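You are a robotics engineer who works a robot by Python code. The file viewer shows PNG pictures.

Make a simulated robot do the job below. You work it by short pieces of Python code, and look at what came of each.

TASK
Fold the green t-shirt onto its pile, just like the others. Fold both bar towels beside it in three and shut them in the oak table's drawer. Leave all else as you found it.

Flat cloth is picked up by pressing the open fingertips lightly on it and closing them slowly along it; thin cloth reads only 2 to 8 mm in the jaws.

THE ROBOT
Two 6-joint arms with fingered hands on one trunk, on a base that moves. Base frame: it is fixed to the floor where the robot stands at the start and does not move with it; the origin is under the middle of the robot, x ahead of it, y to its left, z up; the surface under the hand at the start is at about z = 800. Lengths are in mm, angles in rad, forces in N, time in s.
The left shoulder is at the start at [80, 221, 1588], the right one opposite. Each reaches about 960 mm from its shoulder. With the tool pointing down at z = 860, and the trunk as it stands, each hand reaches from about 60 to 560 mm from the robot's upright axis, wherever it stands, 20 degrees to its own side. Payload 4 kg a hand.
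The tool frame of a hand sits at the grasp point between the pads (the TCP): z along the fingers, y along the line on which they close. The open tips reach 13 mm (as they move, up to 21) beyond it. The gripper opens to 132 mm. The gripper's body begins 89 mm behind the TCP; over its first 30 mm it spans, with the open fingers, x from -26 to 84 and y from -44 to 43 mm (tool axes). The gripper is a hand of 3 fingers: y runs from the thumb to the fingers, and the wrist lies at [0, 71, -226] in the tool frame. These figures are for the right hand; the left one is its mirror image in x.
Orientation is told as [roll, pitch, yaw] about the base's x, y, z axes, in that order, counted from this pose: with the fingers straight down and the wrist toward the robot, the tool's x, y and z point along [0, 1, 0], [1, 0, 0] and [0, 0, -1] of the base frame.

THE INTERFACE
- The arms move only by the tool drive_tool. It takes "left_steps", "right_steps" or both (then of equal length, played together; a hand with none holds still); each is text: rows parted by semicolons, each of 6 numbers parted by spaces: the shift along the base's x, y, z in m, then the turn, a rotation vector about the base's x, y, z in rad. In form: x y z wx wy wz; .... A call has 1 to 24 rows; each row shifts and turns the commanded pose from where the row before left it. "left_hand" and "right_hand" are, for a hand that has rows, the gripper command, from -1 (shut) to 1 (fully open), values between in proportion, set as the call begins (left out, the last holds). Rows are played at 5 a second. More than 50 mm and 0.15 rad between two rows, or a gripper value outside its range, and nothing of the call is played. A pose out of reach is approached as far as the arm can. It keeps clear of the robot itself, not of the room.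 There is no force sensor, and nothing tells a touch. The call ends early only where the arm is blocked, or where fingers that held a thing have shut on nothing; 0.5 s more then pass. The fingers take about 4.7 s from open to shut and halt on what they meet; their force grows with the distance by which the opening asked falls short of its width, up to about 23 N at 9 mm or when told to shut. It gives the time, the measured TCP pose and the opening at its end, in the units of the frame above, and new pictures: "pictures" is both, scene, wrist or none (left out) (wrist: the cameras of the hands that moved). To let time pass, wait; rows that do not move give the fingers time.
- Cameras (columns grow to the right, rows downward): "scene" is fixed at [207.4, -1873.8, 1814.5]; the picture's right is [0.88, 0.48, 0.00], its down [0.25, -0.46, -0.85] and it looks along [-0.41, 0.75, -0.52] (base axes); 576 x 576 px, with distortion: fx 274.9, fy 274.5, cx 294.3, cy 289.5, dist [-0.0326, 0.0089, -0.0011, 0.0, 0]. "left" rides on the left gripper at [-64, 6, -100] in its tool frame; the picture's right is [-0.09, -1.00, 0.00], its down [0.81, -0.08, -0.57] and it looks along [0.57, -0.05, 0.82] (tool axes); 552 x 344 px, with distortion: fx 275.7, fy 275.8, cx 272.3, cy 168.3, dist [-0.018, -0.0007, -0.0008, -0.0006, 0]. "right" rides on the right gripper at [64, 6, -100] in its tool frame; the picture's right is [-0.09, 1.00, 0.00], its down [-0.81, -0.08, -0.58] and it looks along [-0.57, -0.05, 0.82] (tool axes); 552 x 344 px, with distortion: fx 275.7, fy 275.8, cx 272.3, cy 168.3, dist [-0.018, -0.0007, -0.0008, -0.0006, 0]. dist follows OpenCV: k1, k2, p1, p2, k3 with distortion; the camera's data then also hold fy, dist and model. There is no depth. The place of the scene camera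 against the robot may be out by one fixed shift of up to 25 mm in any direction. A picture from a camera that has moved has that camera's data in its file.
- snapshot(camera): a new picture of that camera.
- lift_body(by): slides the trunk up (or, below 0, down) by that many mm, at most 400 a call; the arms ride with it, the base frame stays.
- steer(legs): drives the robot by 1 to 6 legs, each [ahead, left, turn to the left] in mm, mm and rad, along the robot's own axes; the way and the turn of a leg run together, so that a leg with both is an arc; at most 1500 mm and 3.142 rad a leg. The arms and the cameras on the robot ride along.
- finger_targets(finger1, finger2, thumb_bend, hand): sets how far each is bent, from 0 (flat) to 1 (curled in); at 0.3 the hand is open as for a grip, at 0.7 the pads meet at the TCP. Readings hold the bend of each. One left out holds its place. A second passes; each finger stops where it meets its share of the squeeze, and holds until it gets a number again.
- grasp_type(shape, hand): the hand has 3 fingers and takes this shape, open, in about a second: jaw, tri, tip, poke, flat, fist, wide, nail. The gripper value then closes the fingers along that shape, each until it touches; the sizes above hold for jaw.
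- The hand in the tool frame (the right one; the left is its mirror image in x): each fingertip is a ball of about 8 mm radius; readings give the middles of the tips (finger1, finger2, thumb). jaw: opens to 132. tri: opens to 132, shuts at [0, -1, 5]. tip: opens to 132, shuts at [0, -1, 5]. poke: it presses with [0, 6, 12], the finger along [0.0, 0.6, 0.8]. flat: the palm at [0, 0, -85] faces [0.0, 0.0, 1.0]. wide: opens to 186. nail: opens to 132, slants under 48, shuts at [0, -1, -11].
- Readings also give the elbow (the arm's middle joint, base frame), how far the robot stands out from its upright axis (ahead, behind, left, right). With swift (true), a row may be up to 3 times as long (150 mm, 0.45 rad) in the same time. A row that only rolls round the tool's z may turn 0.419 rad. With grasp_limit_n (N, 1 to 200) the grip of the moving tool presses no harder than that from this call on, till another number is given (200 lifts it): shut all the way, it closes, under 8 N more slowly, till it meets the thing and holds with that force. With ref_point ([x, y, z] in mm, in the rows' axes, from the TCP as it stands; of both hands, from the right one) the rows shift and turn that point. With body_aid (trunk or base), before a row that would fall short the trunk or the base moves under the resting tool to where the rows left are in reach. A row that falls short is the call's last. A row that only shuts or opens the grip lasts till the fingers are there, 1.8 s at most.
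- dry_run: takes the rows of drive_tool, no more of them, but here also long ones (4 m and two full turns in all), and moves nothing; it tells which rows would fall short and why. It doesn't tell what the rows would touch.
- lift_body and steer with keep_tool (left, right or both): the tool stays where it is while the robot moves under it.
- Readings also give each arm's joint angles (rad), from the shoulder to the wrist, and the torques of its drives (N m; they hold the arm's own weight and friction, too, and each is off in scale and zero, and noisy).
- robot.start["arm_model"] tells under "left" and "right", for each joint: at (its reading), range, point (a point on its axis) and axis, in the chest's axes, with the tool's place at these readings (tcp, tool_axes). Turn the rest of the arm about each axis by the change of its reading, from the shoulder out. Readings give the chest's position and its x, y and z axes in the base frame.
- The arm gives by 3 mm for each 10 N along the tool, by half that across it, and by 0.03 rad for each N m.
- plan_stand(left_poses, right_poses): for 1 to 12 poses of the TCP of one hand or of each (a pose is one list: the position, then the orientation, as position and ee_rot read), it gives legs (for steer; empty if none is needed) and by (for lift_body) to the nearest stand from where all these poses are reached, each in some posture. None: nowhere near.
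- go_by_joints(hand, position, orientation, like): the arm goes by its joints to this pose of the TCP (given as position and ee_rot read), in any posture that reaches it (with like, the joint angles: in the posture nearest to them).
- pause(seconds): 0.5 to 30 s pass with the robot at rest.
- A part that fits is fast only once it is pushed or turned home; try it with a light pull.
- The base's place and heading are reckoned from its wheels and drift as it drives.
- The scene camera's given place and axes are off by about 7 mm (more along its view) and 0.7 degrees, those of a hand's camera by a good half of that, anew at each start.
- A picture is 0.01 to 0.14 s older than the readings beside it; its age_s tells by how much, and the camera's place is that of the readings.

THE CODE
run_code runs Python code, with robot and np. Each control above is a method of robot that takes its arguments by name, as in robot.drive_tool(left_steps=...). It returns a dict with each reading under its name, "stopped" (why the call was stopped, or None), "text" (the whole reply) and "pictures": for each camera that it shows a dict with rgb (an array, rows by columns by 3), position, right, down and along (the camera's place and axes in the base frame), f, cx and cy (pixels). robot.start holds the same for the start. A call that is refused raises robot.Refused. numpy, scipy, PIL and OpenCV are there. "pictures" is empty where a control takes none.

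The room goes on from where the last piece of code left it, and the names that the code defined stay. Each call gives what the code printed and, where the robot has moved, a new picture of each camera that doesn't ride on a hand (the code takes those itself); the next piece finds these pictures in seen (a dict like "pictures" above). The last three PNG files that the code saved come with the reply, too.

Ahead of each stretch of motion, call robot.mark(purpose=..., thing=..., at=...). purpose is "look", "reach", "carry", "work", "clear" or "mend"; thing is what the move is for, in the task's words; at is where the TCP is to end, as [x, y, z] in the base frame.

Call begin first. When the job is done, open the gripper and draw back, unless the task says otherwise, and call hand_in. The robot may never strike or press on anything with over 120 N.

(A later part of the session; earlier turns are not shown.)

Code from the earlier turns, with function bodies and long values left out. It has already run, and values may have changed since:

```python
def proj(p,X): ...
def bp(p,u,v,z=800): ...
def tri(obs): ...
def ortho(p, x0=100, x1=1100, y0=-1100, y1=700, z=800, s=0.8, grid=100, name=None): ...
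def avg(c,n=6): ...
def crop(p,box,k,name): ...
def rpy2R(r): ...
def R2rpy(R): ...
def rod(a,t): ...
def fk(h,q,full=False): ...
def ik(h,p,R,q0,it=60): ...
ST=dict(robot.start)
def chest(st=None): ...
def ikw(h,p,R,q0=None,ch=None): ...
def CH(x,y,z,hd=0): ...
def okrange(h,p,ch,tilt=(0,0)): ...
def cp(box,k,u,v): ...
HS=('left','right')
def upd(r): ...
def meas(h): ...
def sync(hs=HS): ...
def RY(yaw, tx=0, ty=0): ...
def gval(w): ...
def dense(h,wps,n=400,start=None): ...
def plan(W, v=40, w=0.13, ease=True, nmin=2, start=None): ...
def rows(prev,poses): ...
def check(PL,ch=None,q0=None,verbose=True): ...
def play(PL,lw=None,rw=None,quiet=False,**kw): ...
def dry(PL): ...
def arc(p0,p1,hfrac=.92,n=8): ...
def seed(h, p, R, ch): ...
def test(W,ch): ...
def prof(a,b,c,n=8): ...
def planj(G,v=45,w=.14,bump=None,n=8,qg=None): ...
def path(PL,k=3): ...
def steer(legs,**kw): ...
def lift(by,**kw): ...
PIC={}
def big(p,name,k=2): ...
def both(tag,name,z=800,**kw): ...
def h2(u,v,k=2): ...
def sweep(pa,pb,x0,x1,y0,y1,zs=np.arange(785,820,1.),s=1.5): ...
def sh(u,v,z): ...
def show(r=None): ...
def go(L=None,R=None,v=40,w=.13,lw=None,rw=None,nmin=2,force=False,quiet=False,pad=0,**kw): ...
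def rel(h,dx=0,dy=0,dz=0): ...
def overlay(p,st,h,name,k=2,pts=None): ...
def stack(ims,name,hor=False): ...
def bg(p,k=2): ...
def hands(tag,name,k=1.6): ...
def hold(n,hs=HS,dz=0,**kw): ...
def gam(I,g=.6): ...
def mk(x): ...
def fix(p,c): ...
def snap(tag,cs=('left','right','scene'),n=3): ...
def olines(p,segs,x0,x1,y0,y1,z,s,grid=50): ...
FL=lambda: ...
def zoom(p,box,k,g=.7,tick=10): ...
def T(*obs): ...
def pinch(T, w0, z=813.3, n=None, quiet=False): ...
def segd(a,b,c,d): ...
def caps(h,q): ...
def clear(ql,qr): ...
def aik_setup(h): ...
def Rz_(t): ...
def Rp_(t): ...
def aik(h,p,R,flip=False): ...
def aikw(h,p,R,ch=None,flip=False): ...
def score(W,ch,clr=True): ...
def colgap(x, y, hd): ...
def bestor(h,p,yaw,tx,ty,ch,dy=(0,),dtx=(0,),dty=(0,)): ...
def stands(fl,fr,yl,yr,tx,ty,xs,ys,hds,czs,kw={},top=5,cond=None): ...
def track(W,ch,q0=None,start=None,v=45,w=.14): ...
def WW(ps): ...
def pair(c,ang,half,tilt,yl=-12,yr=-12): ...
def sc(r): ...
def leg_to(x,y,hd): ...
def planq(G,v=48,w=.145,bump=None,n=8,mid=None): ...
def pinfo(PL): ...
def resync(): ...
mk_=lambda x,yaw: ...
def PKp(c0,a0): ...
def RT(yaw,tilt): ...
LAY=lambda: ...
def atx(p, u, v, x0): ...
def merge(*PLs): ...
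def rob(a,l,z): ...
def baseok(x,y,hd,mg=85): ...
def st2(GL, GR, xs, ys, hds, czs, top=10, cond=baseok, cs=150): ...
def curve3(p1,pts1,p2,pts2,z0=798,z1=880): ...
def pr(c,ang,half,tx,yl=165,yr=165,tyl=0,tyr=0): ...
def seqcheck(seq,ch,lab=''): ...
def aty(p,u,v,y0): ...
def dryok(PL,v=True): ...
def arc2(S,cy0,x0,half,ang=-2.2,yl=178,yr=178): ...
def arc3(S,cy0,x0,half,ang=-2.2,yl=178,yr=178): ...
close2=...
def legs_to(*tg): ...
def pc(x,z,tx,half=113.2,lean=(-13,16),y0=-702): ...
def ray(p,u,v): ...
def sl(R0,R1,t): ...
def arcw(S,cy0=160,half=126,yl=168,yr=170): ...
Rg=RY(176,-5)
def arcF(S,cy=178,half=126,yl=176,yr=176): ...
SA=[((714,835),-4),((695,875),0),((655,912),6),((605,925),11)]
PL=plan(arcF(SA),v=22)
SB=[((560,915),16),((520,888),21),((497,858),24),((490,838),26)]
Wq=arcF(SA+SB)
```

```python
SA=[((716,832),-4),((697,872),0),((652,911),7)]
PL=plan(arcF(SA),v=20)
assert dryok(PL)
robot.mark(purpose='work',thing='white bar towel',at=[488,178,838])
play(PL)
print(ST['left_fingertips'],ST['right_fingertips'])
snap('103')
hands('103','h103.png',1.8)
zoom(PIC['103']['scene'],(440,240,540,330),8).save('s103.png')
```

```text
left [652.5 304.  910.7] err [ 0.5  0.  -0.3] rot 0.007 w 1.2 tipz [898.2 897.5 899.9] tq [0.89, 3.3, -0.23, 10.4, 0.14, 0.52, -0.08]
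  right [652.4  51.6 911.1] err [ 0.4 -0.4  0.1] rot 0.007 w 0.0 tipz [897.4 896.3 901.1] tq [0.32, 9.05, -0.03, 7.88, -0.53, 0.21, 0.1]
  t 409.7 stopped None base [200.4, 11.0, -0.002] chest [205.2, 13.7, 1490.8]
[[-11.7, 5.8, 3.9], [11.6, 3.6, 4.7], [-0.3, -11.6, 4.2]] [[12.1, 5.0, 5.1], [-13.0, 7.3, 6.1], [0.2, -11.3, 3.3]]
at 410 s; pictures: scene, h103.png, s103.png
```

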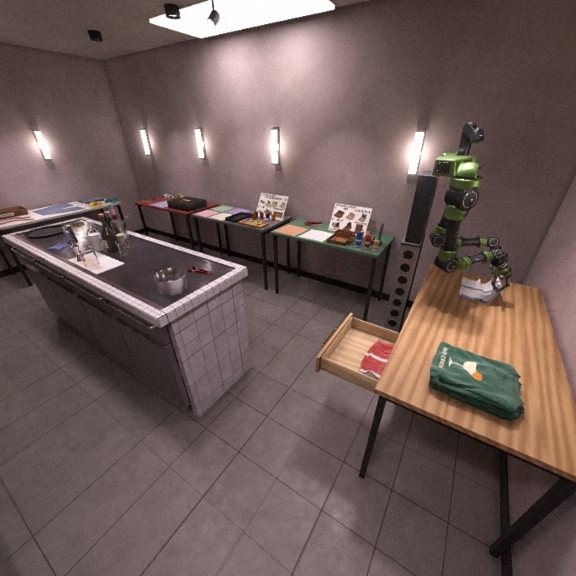

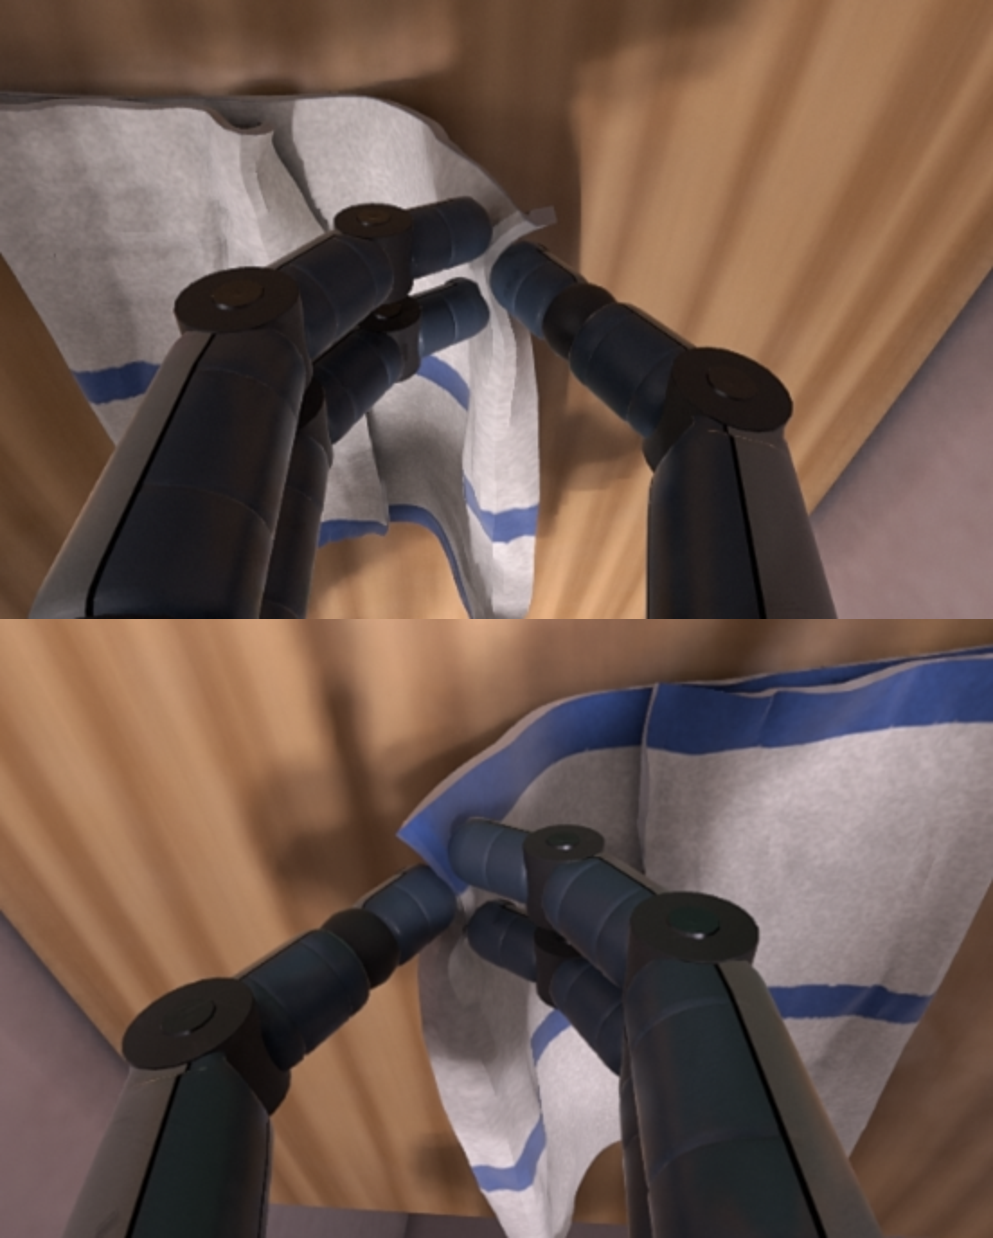

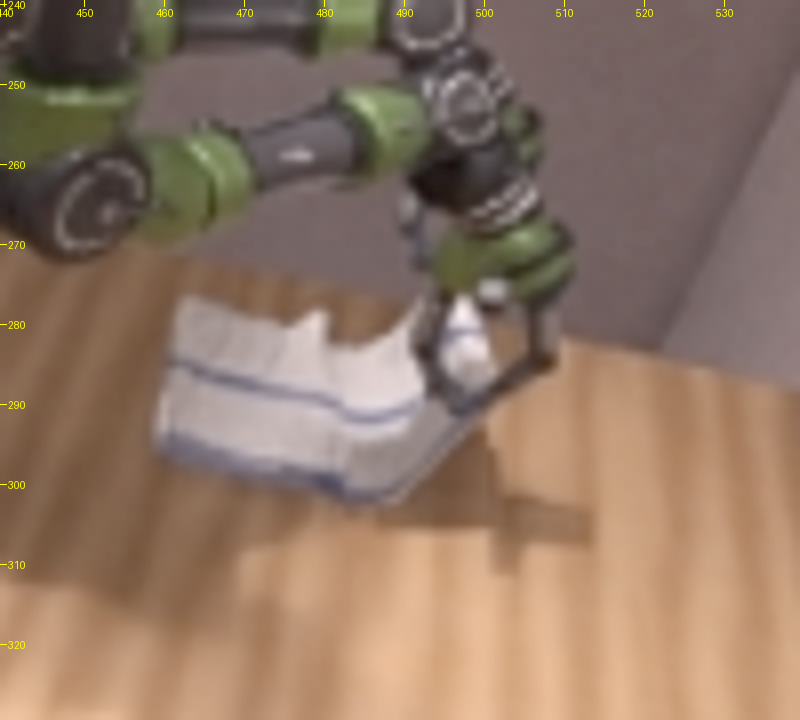

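```python
steer([[-100,0,0]])
SB=[((520,888),17),((498,860),23),((489,839),26)]
PL=plan(arcF(SB),v=18);check(PL);pinfo(PL);print(dryok(PL))
snap('104')
hands('104','h104.png',1.8)
```

```text
left [552.2 304.2 909.8] err [0. 0. 0.] rot 0.000 w 1.2 tipz [897.3 896.6 899. ] tq [0.75, 4.06, -0.09, 10.33, 0.0, 0.57, 0.03]
  right [551.7  52.1 910.2] err [0. 0. 0.] rot 0.000 w 0.0 tipz [896.4 896.2 900.3] tq [0.84, 9.55, 0.19, 7.28, -0.42, 0.28, 0.08]
  t 411.7 stopped None base [101.9, 10.8, -0.0] chest [105.2, 13.7, 1490.8]
  left rows 8 worst 0.0mm 0.000rad @6 maxstep 0.22 margin 0.31 (6, 0) q [ 0.47 -0.52  0.    1.8   1.23 -0.5   1.69]
  right rows 8 worst 0.0mm 0.000rad @2 maxstep 0.12 margin 0.80 (0, 7) q [-1.06 -0.17  0.    1.55 -1.2  -1.08 -1.53]
clear 134 lowest body {'left': 881, 'right': 881} tcp zmin {'left': 839, 'right': 839} xmax {'left': 547, 'right': 547}
["left hand would fall short: row 3, 4, 5, 6, 7, 8 (row 3: the arm would meet the robot's body; short by 4.0 mm and 0.017 rad; no clear posture reaches the last pose from here; it does with the base 71.0 mm ahead and 71.0 to the lef"]
False
at 412 s; pictures: scene, h104.png
```

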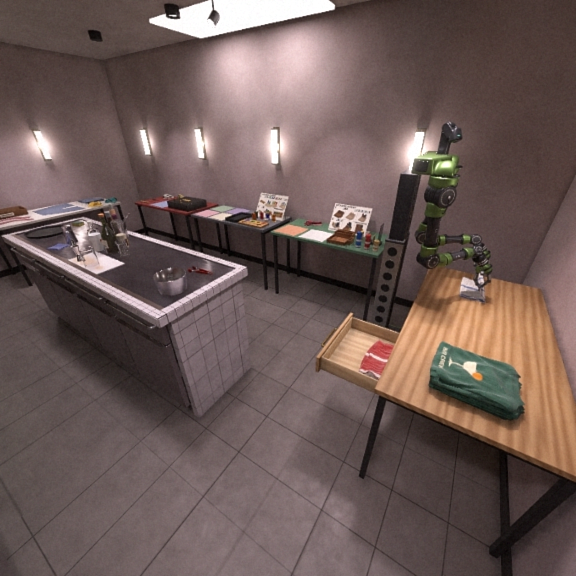

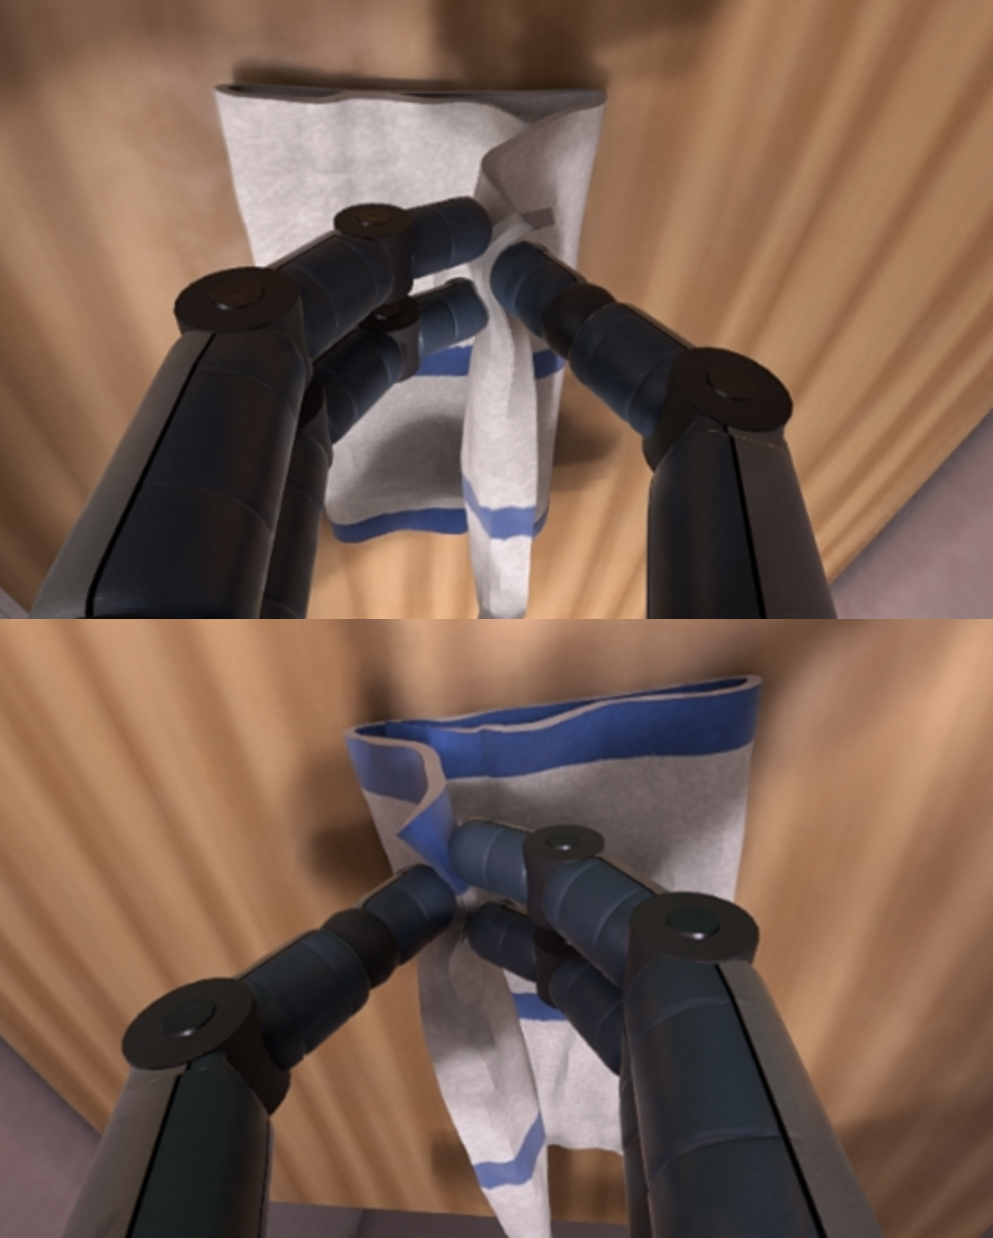

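```python
stack([ortho(PIC['104'][c],400,700,-20,380,808,2,25) for c in HS],'o104.png',hor=True)
for db in (30,50,70,90):
    S=[((552+db,910),7)]+[((x+db,z),t) for (x,z),t in SB]+[((465+db,860),26),((470+db,900),15)]
    PL=plan(arcF(S),v=18)
    Wq=arcF(S)
    Wq['left']+=[((525+db,312,880),RY(88,0,-6.5)),((525+db,312,816),RY(88,0,-6.5))]
    Wq['right']+=[((525+db,48,880),RY(88,0,9)),((525+db,48,816),RY(88,0,9))]
    PL2=plan(Wq)
    print(db,dryok(PL,False),dryok(PL2))
```

```text
["left hand would fall short: row 4, 5, 6 (row 4: the arm would meet the robot's body; short by 20.0 mm and 0.052 rad; another posture of the arm reaches the last pose; with body_aid the robot looks for a place from which the rows a"]
30 False False
["left hand would fall short: row 5, 6 (row 5: the arm would meet the robot's body; short by 10.0 mm and 0.017 rad; another posture of the arm reaches the last pose; with body_aid the robot looks for a place from which the rows are "]
50 False False
["left hand would fall short: row 7 (row 7: the arm would meet the robot's body; short by 31.0 mm and 0.07 rad; another posture of the arm reaches the last pose; with body_aid the robot looks for a place from which the rows are in r"]
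70 False False
90 True True
at 412 s; pictures: scene, o104.png
```

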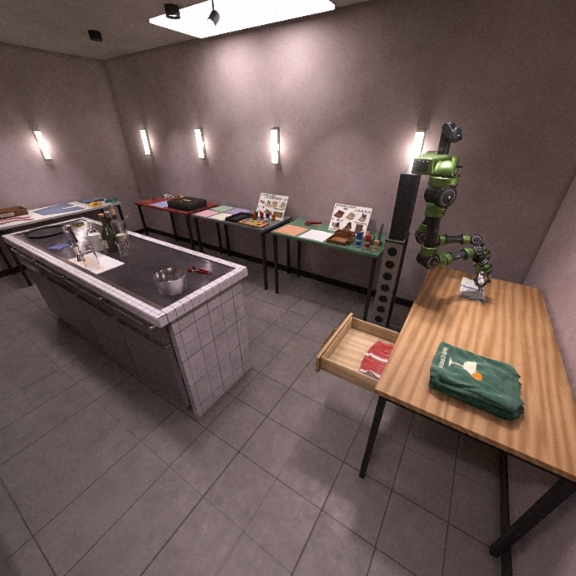

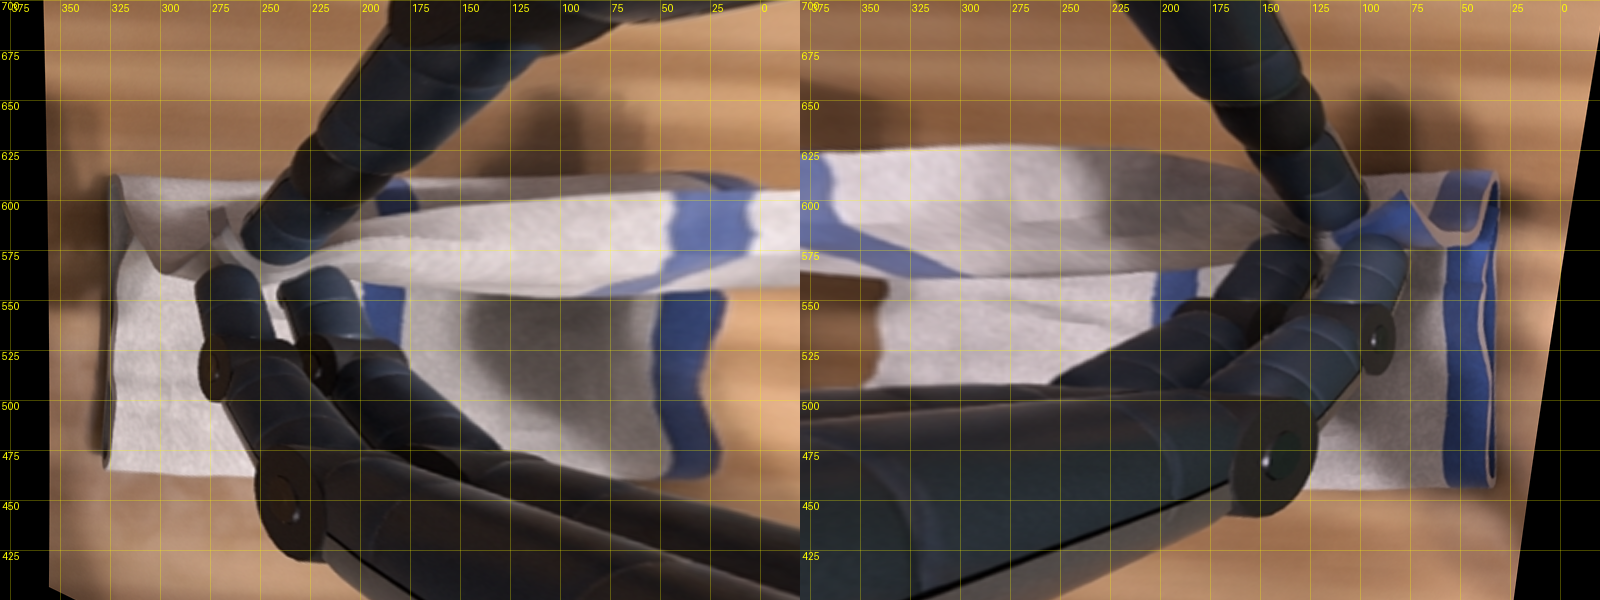

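```python
steer([[-92,0,0]],keep_tool='both')
SB=[((524,888),17),((503,860),23),((494,839),26)]
PL=plan(arcF(SB),v=18)
assert dryok(PL)
play(PL)
snap('105')
hands('105','h105.png',1.8)
stack([ortho(PIC['105'][c],400,700,-20,380,810,2,25) for c in HS],'o105.png',hor=True)
```

```text
left [552.4 303.1 910.4] err [0. 0. 0.] rot 0.000 w 1.2 tipz [897.9 897.2 899.6] tq [1.07, 6.44, -0.26, 10.36, 0.14, 0.55, -0.01]
  right [551.2  51.1 910.5] err [0. 0. 0.] rot 0.000 w 0.0 tipz [896.7 896.6 900.6] tq [0.2, 12.5, -0.36, 7.78, -0.53, 0.29, 0.13]
  t 414.7 stopped None base [9.4, 12.9, -0.002] chest [12.8, 13.8, 1490.8]
  left [493.6 304.1 839.4] err [-0.4  0.1  0.4] rot 0.006 w 1.2 tipz [825.8 825.9 832.7] tq [1.69, 2.41, -0.24, 9.53, 0.36, 0.34, -0.08]
  right [493.4  51.8 839.5] err [-0.6 -0.2  0.5] rot 0.004 w 0.0 tipz [824.4 825.2 833.5] tq [0.95, 9.12, -0.27, 6.98, -0.52, -0.04, 0.04]
  t 416.9 stopped None base [9.5, 12.9, -0.002] chest [11.1, 13.6, 1490.8]
at 417 s; pictures: scene, h105.png, o105.png
```

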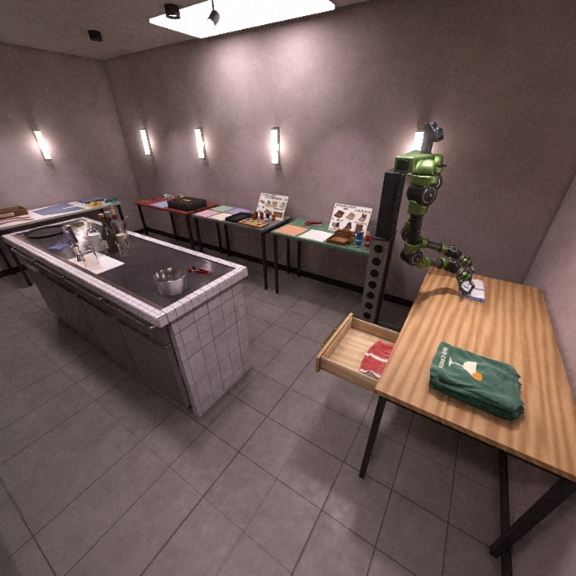

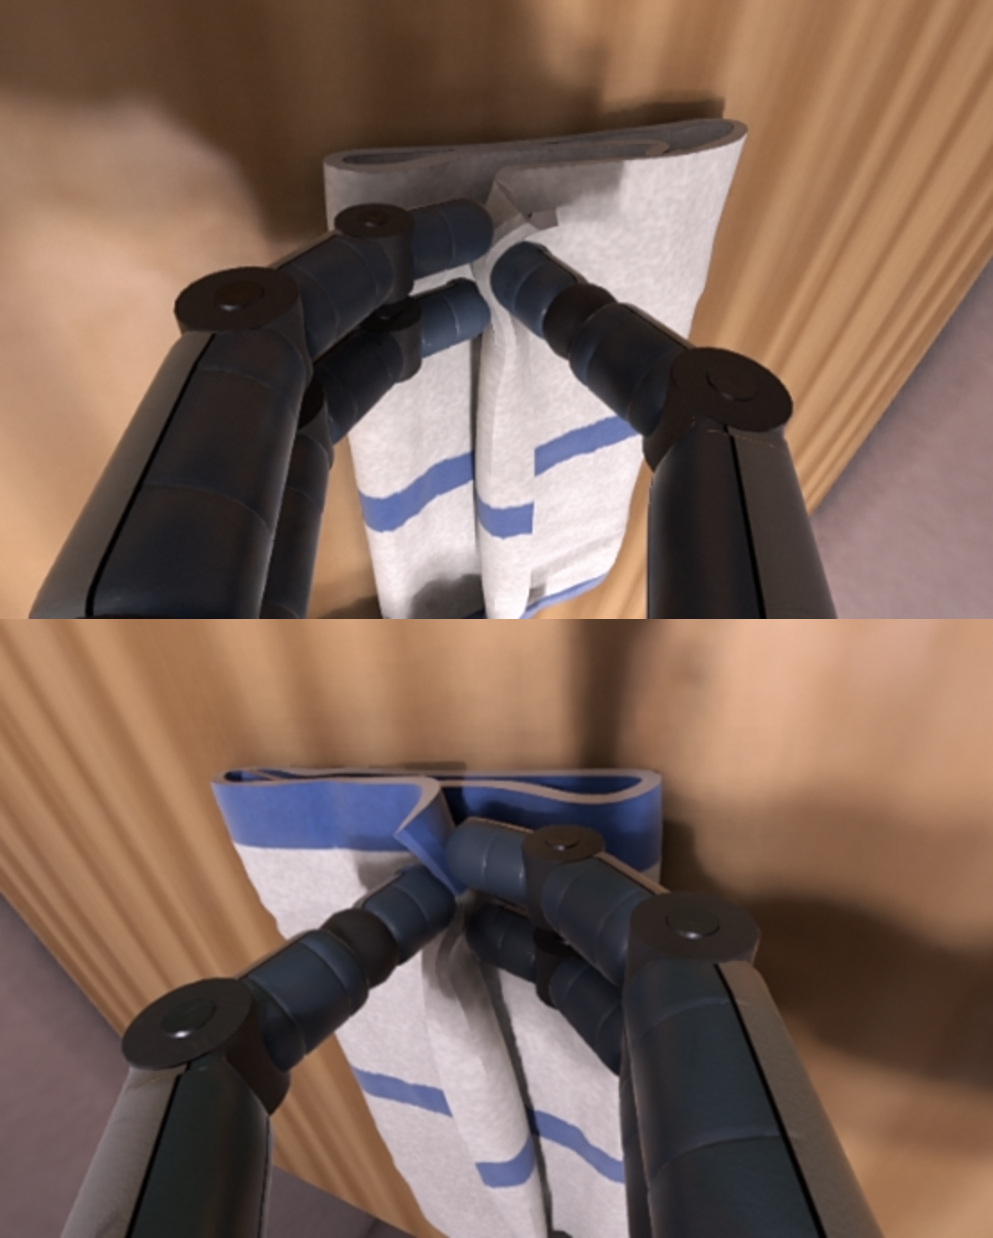

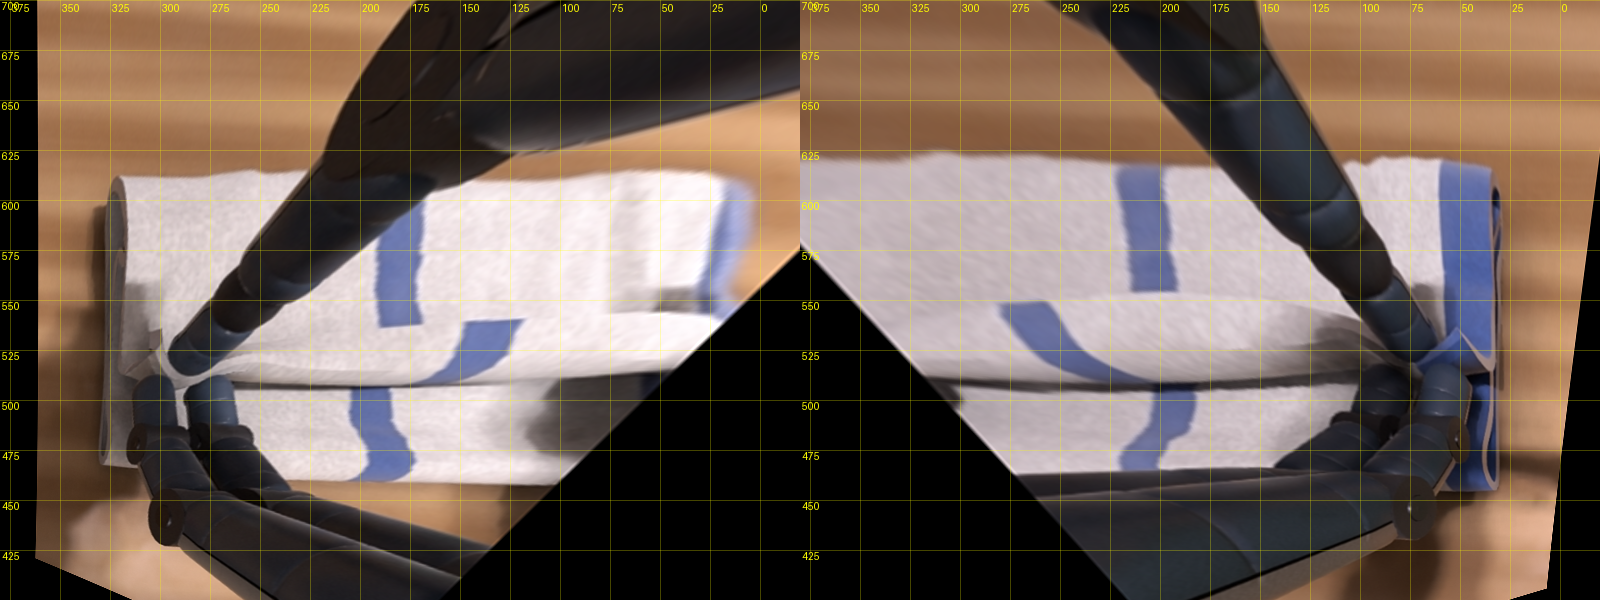

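```python
PLa=plan(arcF([((485,836),27)]),v=6,nmin=2)
st={h:PLa[h][-1] for h in HS}
Wq=arcF([((466,835),20),((447,838),13),((438,858),8),((455,900),2)])
PLb=plan(Wq,v=20,w=.1,start=st)
PLb={h:[st[h]]*4+PLb[h] for h in HS}
full={h:PLa[h]+PLb[h] for h in HS}
check(full);print(dryok(full));path(PLb,1)
```

```text
left rows 14 worst 0.0mm 0.000rad @10 maxstep 0.20 margin 0.24 (6, 13) q [ 0.25 -0.22  0.    1.92  0.25 -1.01  2.76]
  right rows 14 worst 0.0mm 0.000rad @9 maxstep 0.14 margin 0.74 (6, 13) q [-0.74  0.02  0.    1.67 -0.54 -1.2  -2.26]
True
left [(485, 304, 836), (485, 304, 836), (485, 304, 836), (485, 304, 836), (480, 304, 835), (469, 304, 835), (453, 304, 836), (441, 304, 846), (438, 304, 864), (443, 304, 883), (451, 304, 895), (455, 304, 900)]
right [(485, 52, 836), (485, 52, 836), (485, 52, 836), (485, 52, 836), (480, 52, 835), (469, 52, 835), (453, 52, 836), (441, 52, 846), (438, 52, 864), (443, 52, 883), (451, 52, 895), (455, 52, 900)]
at 417 s; pictures: scene
```

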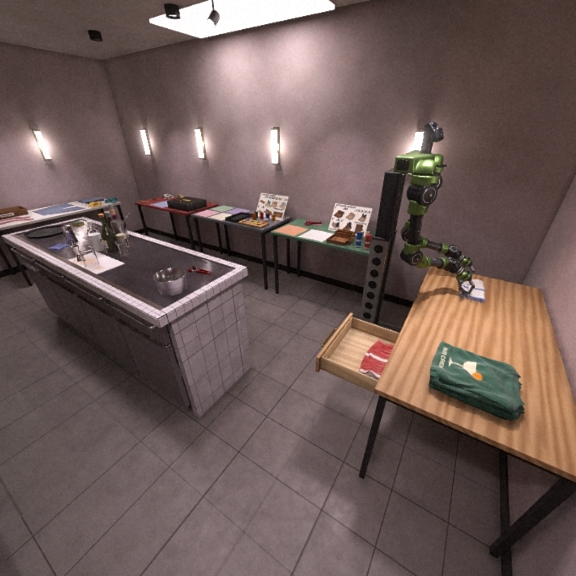

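```python
PLa=plan(arcF([((485,838),26)]),v=6,nmin=2)
st={h:PLa[h][-1] for h in HS}
PLb=plan(arcF([((467,837),19),((448,839),12),((441,858),7),((460,900),2)]),v=20,w=.1,start=st)
PLb={h:[st[h]]*4+PLb[h] for h in HS}
play(PLa,quiet=True)
robot.mark(purpose='clear',thing='white bar towel',at=[460,178,900])
play(PLb,lw=25,rw=25)
snap('106')
hands('106','h106.png',1.8)
stack([ortho(PIC['106'][c],400,700,-20,380,812,2,25) for c in HS],'o106.png',hor=True)
zoom(PIC['106']['scene'],(440,255,510,320),11).save('s106.png')
```

```text
left [460.  304.1 901.3] err [0.  0.1 1.3] rot 0.006 w 25.2 tipz [887.7 887.  890.4] tq [0.36, 4.39, -0.36, 9.99, 0.18, 0.41, 0.03]
  right [458.9  52.2 900.5] err [-1.1  0.2  0.5] rot 0.001 w 24.7 tipz [886.7 886.7 889.4] tq [1.01, 10.54, -0.09, 6.8, -0.41, 0.37, 0.11]
  t 422.0 stopped None base [9.5, 12.9, -0.002] chest [11.4, 13.6, 1490.8]
at 422 s; pictures: scene, h106.png, o106.png, s106.png
```

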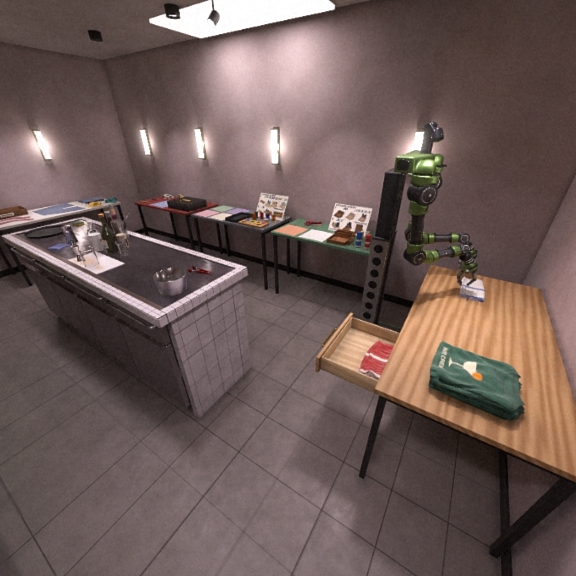

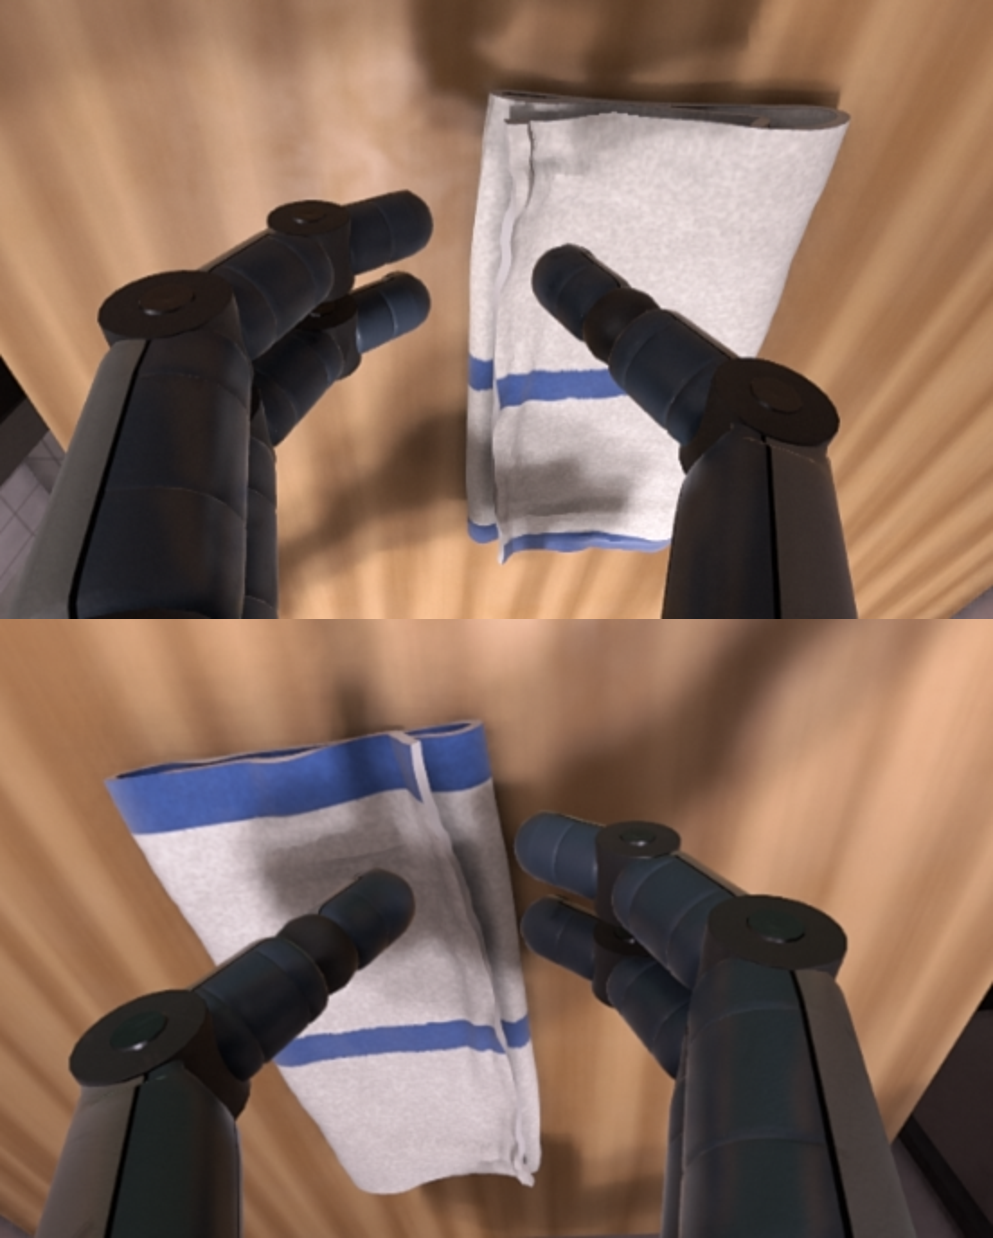

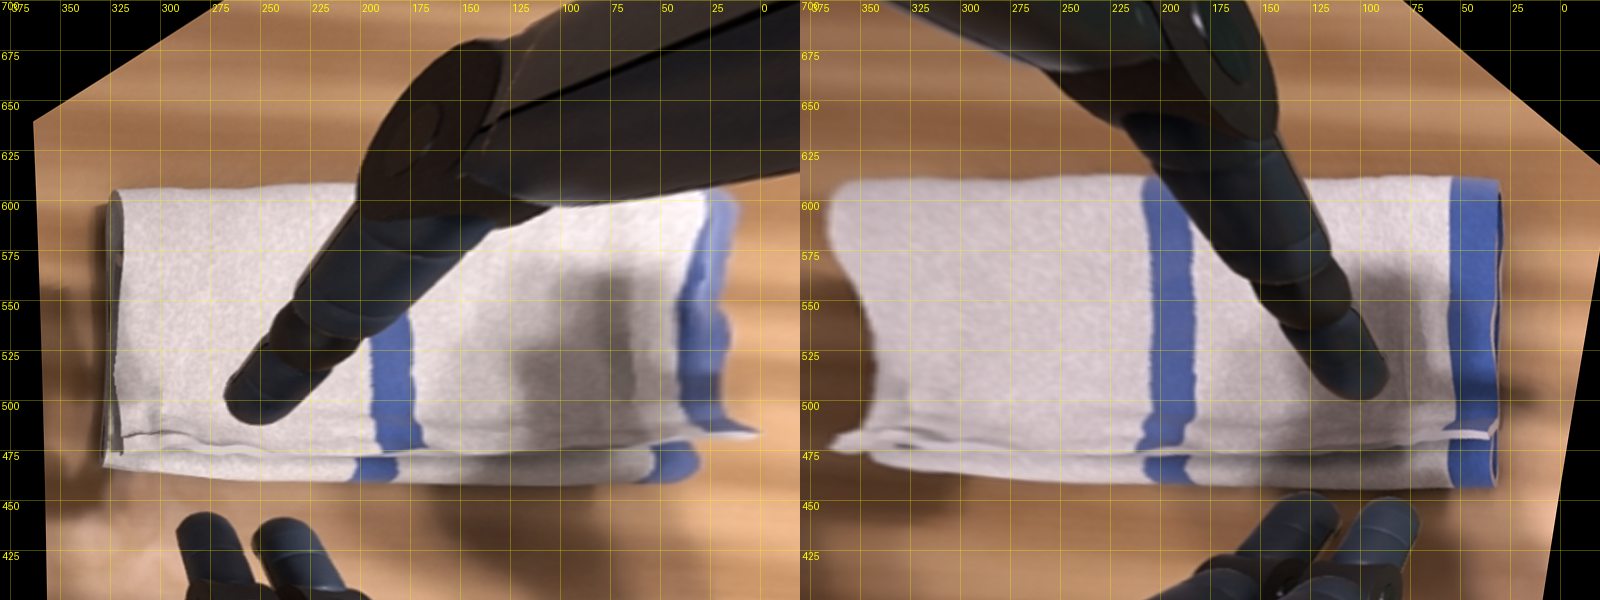

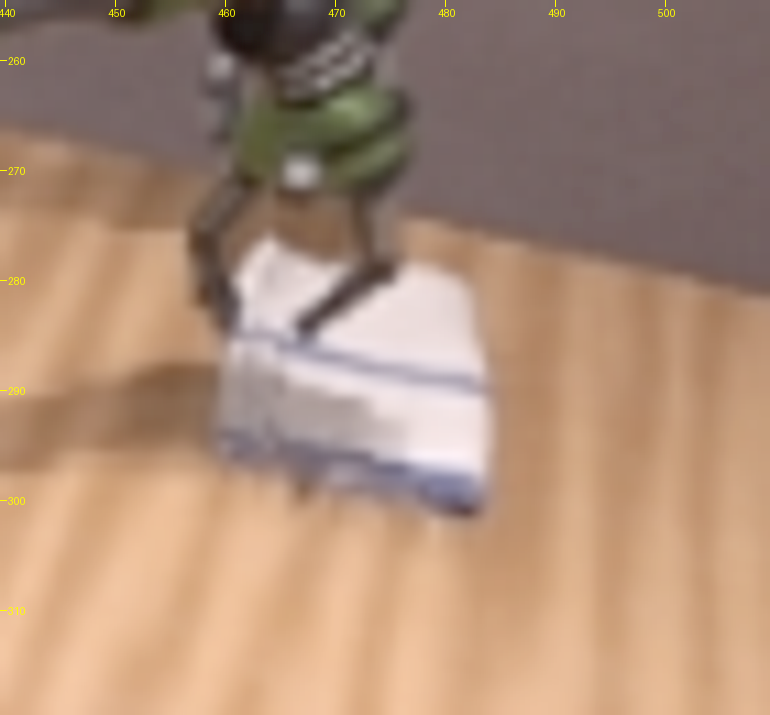

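```python
RLe=RY(89,0,-6.5);RRe=RY(89,0,9)
PL=plan({'left':[((505,307,900),RY(135,0,-3)),((535,309,862),RLe)],'right':[((505,50,900),RY(135,0,4)),((534,48,862),RRe)]},v=30,w=.145)
check(PL);pinfo(PL);assert dryok(PL)
robot.mark(purpose='reach',thing='white bar towel',at=[535,309,816])
play(PL,lw=38,rw=38)
snap('107')
hands('107','h107.png',1.8)
stack([ortho(PIC['107']['left'],430,640,250,380,805,4,10),ortho(PIC['107']['right'],430,640,-20,110,805,4,10)],'o107.png',hor=True)
```

```text
left rows 13 worst 0.0mm 0.000rad @2 maxstep 0.16 margin 0.22 (5, 12) q [ 0.36  0.28  0.    1.21  0.76 -1.79  1.25]
  right rows 13 worst 0.0mm 0.000rad @10 maxstep 0.12 margin 0.24 (5, 12) q [-0.57  0.45  0.    1.02 -0.45 -1.77 -1.  ]
clear 149 lowest body {'left': 921, 'right': 919} tcp zmin {'left': 862, 'right': 862} xmax {'left': 535, 'right': 534}
  left [534.5 309.6 862.5] err [-0.5  0.6  0.5] rot 0.005 w 37.6 tipz [846.6 846.  854.5] tq [0.77, 10.51, 0.15, 8.38, 0.61, -0.4, 0.0]
  right [533.1  48.  862.3] err [-0.9  0.   0.3] rot 0.007 w 37.2 tipz [853.8 852.8 846.9] tq [0.38, 17.24, -0.2, 6.24, -0.24, -0.29, 0.09]
  t 425.2 stopped None base [9.5, 12.9, -0.002] chest [13.0, 14.2, 1490.8]
at 425 s; pictures: scene, h107.png, o107.png
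```

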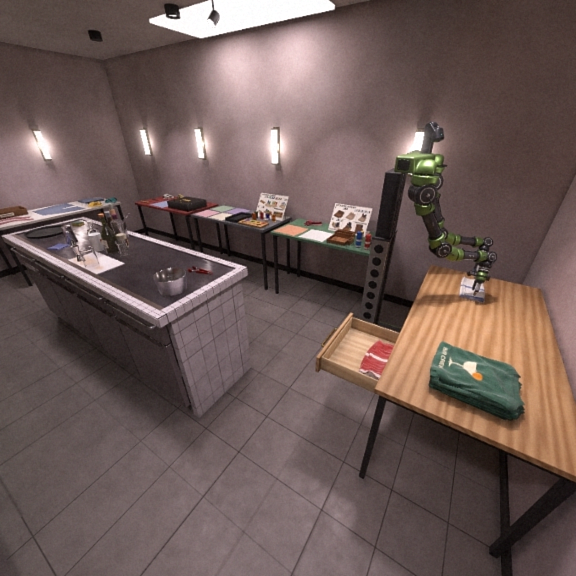

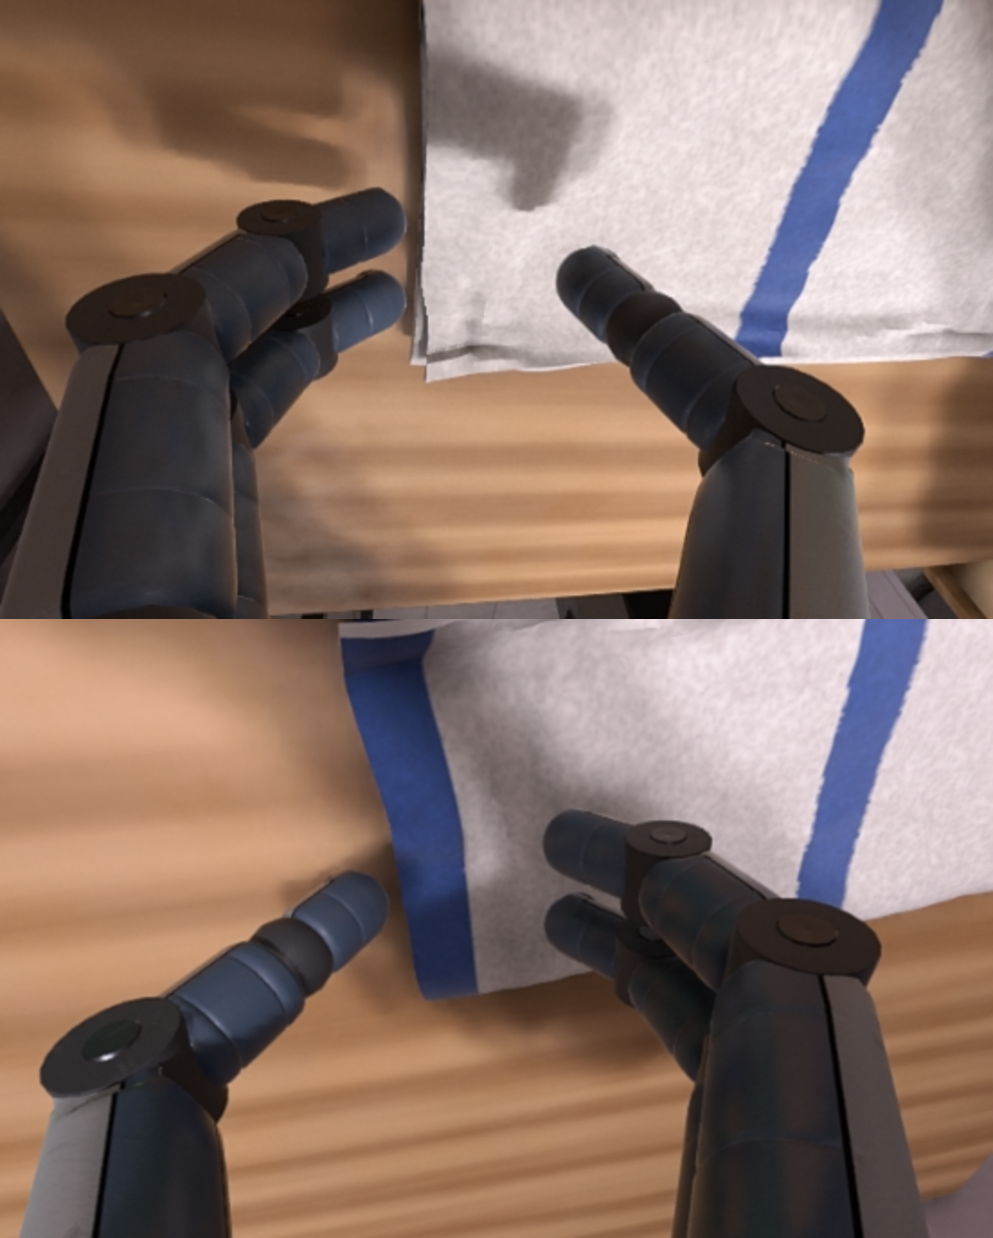

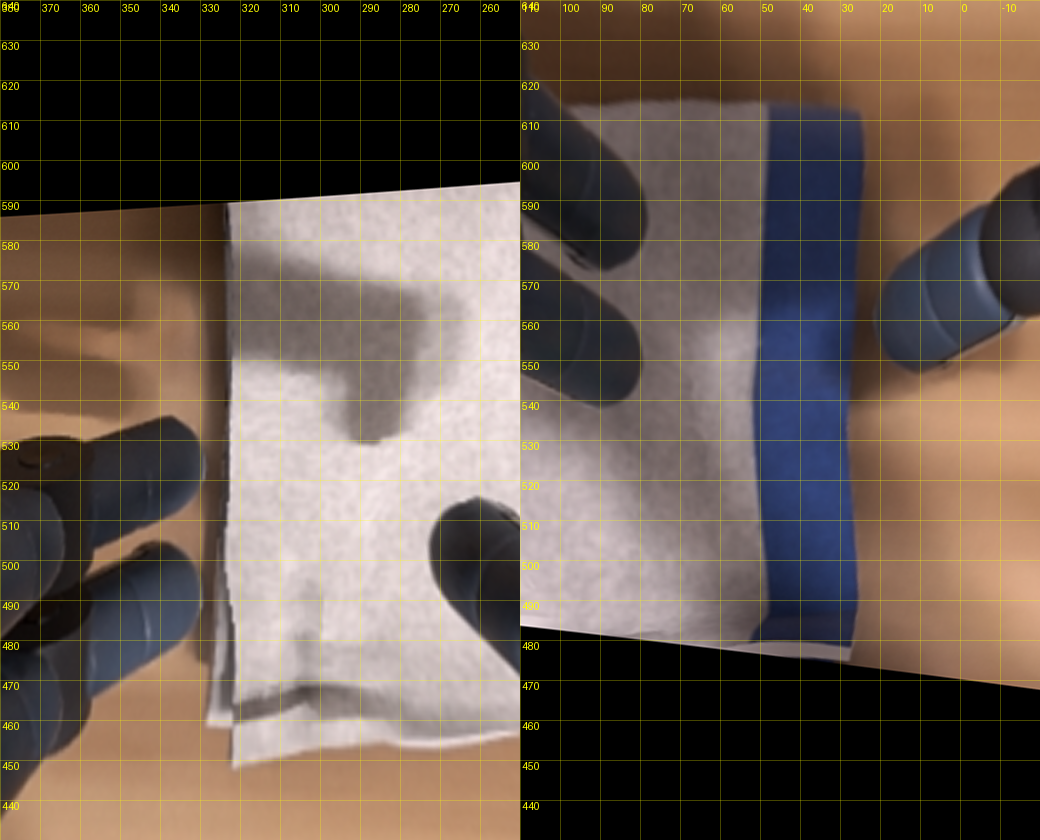

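```python
go(L=[((535,306.8,835),RLe),((535,306.8,815.8),RLe)],R=[((535,46,835),RRe),((535,46,816.3),RRe)],v=16,w=.1,pad=1)
for h in HS:
    p,R=meas(h);print(h,[(p+R@np.array(t)).round(1) for t in ST[h+'_fingertips']])
snap('108')
hands('108','h108.png',1.8)
```

```text
left [534.9 307.4 818.2] err [-0.1  0.6  2.4] rot 0.006 w 38.1 tipz [802.3 801.7 810.2] tq [1.13, 9.76, -0.04, 6.23, 0.17, -0.23, -0.01]
  right [534.3  46.4 818.8] err [-0.7  0.4  2.5] rot 0.004 w 37.6 tipz [810.3 809.9 803.3] tq [0.57, 14.67, 0.13, 4.11, -0.04, 0.02, 0.17]
  t 426.5 stopped None base [9.5, 12.9, -0.002] chest [11.3, 13.8, 1491.1]
left [array([546.9, 333. , 810.3]), array([523. , 333.6, 809.7]), array([534.4, 279.3, 818.2])]
right [array([523. ,  74.2, 818.3]), array([547.3,  71.9, 817.9]), array([534. ,  19.8, 811.3])]
at 427 s; pictures: scene, h108.png
```

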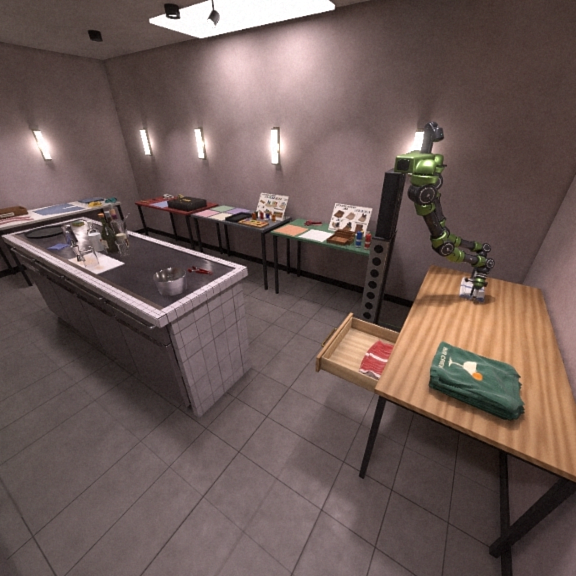

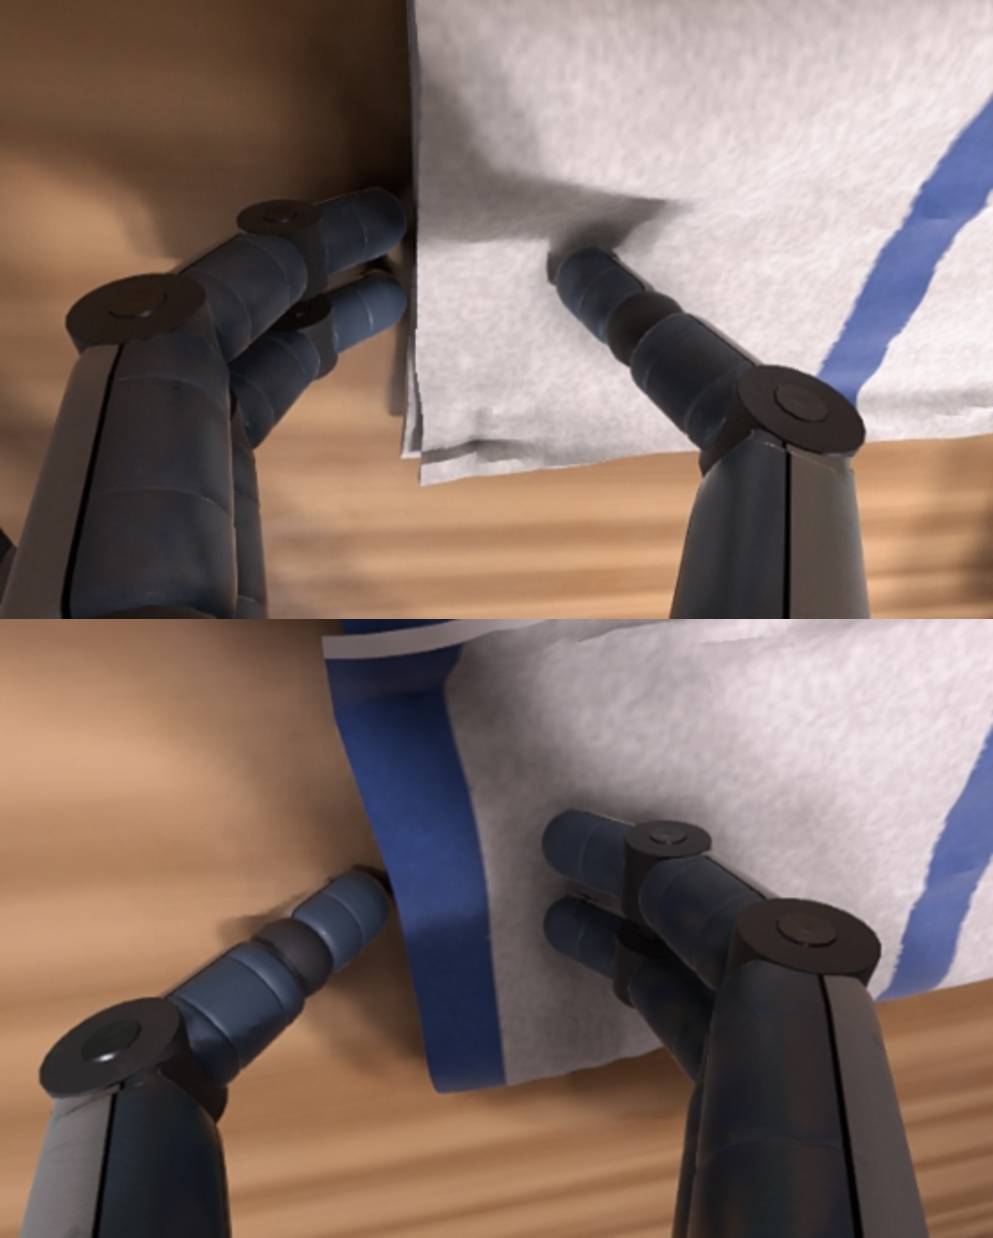

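```python
close2({'left':((-.2,-15,0),RY(89,0,-13)),'right':((.2,15,0),RY(89,0,16.5))},n=9)
for h in HS:
    p,R=meas(h);print(h,ST[h+'_fingertips'],[(p+R@np.array(t)).round(1) for t in ST[h+'_fingertips']])
snap('109')
hands('109','h109.png',1.8)
```

```text
left [535.6 293.  817.8] err [0.8 1.2 2. ] rot 0.003 w 5.3 tipz [802.6 802.4 809.9] tq [0.72, 9.45, -0.32, 6.59, 0.31, -0.29, 0.04]
  right [535.6  62.5 819.2] err [0.4 1.5 2.9] rot 0.003 w 7.8 tipz [809.4 809.2 806.6] tq [1.42, 12.79, -0.18, 4.3, -0.5, -0.44, 0.09]
  t 428.9 stopped None base [9.5, 12.9, -0.002] chest [12.1, 14.5, 1490.8]
left [[-12.3, 5.5, 6.2], [11.8, 5.4, 6.3], [-0.3, -20.1, 4.5]] [array([548. , 296.8, 810.6]), array([523.9, 297. , 810.4]), array([535.6, 272.4, 817.9])]
right [[12.2, 7.8, 4.3], [-12.0, 9.8, 4.9], [0.7, -10.4, 1.7]] [array([523.6,  71.4, 817.4]), array([547.8,  73.1, 817.2]), array([534.7,  53. , 814.6])]
at 429 s; pictures: scene, h109.png
```

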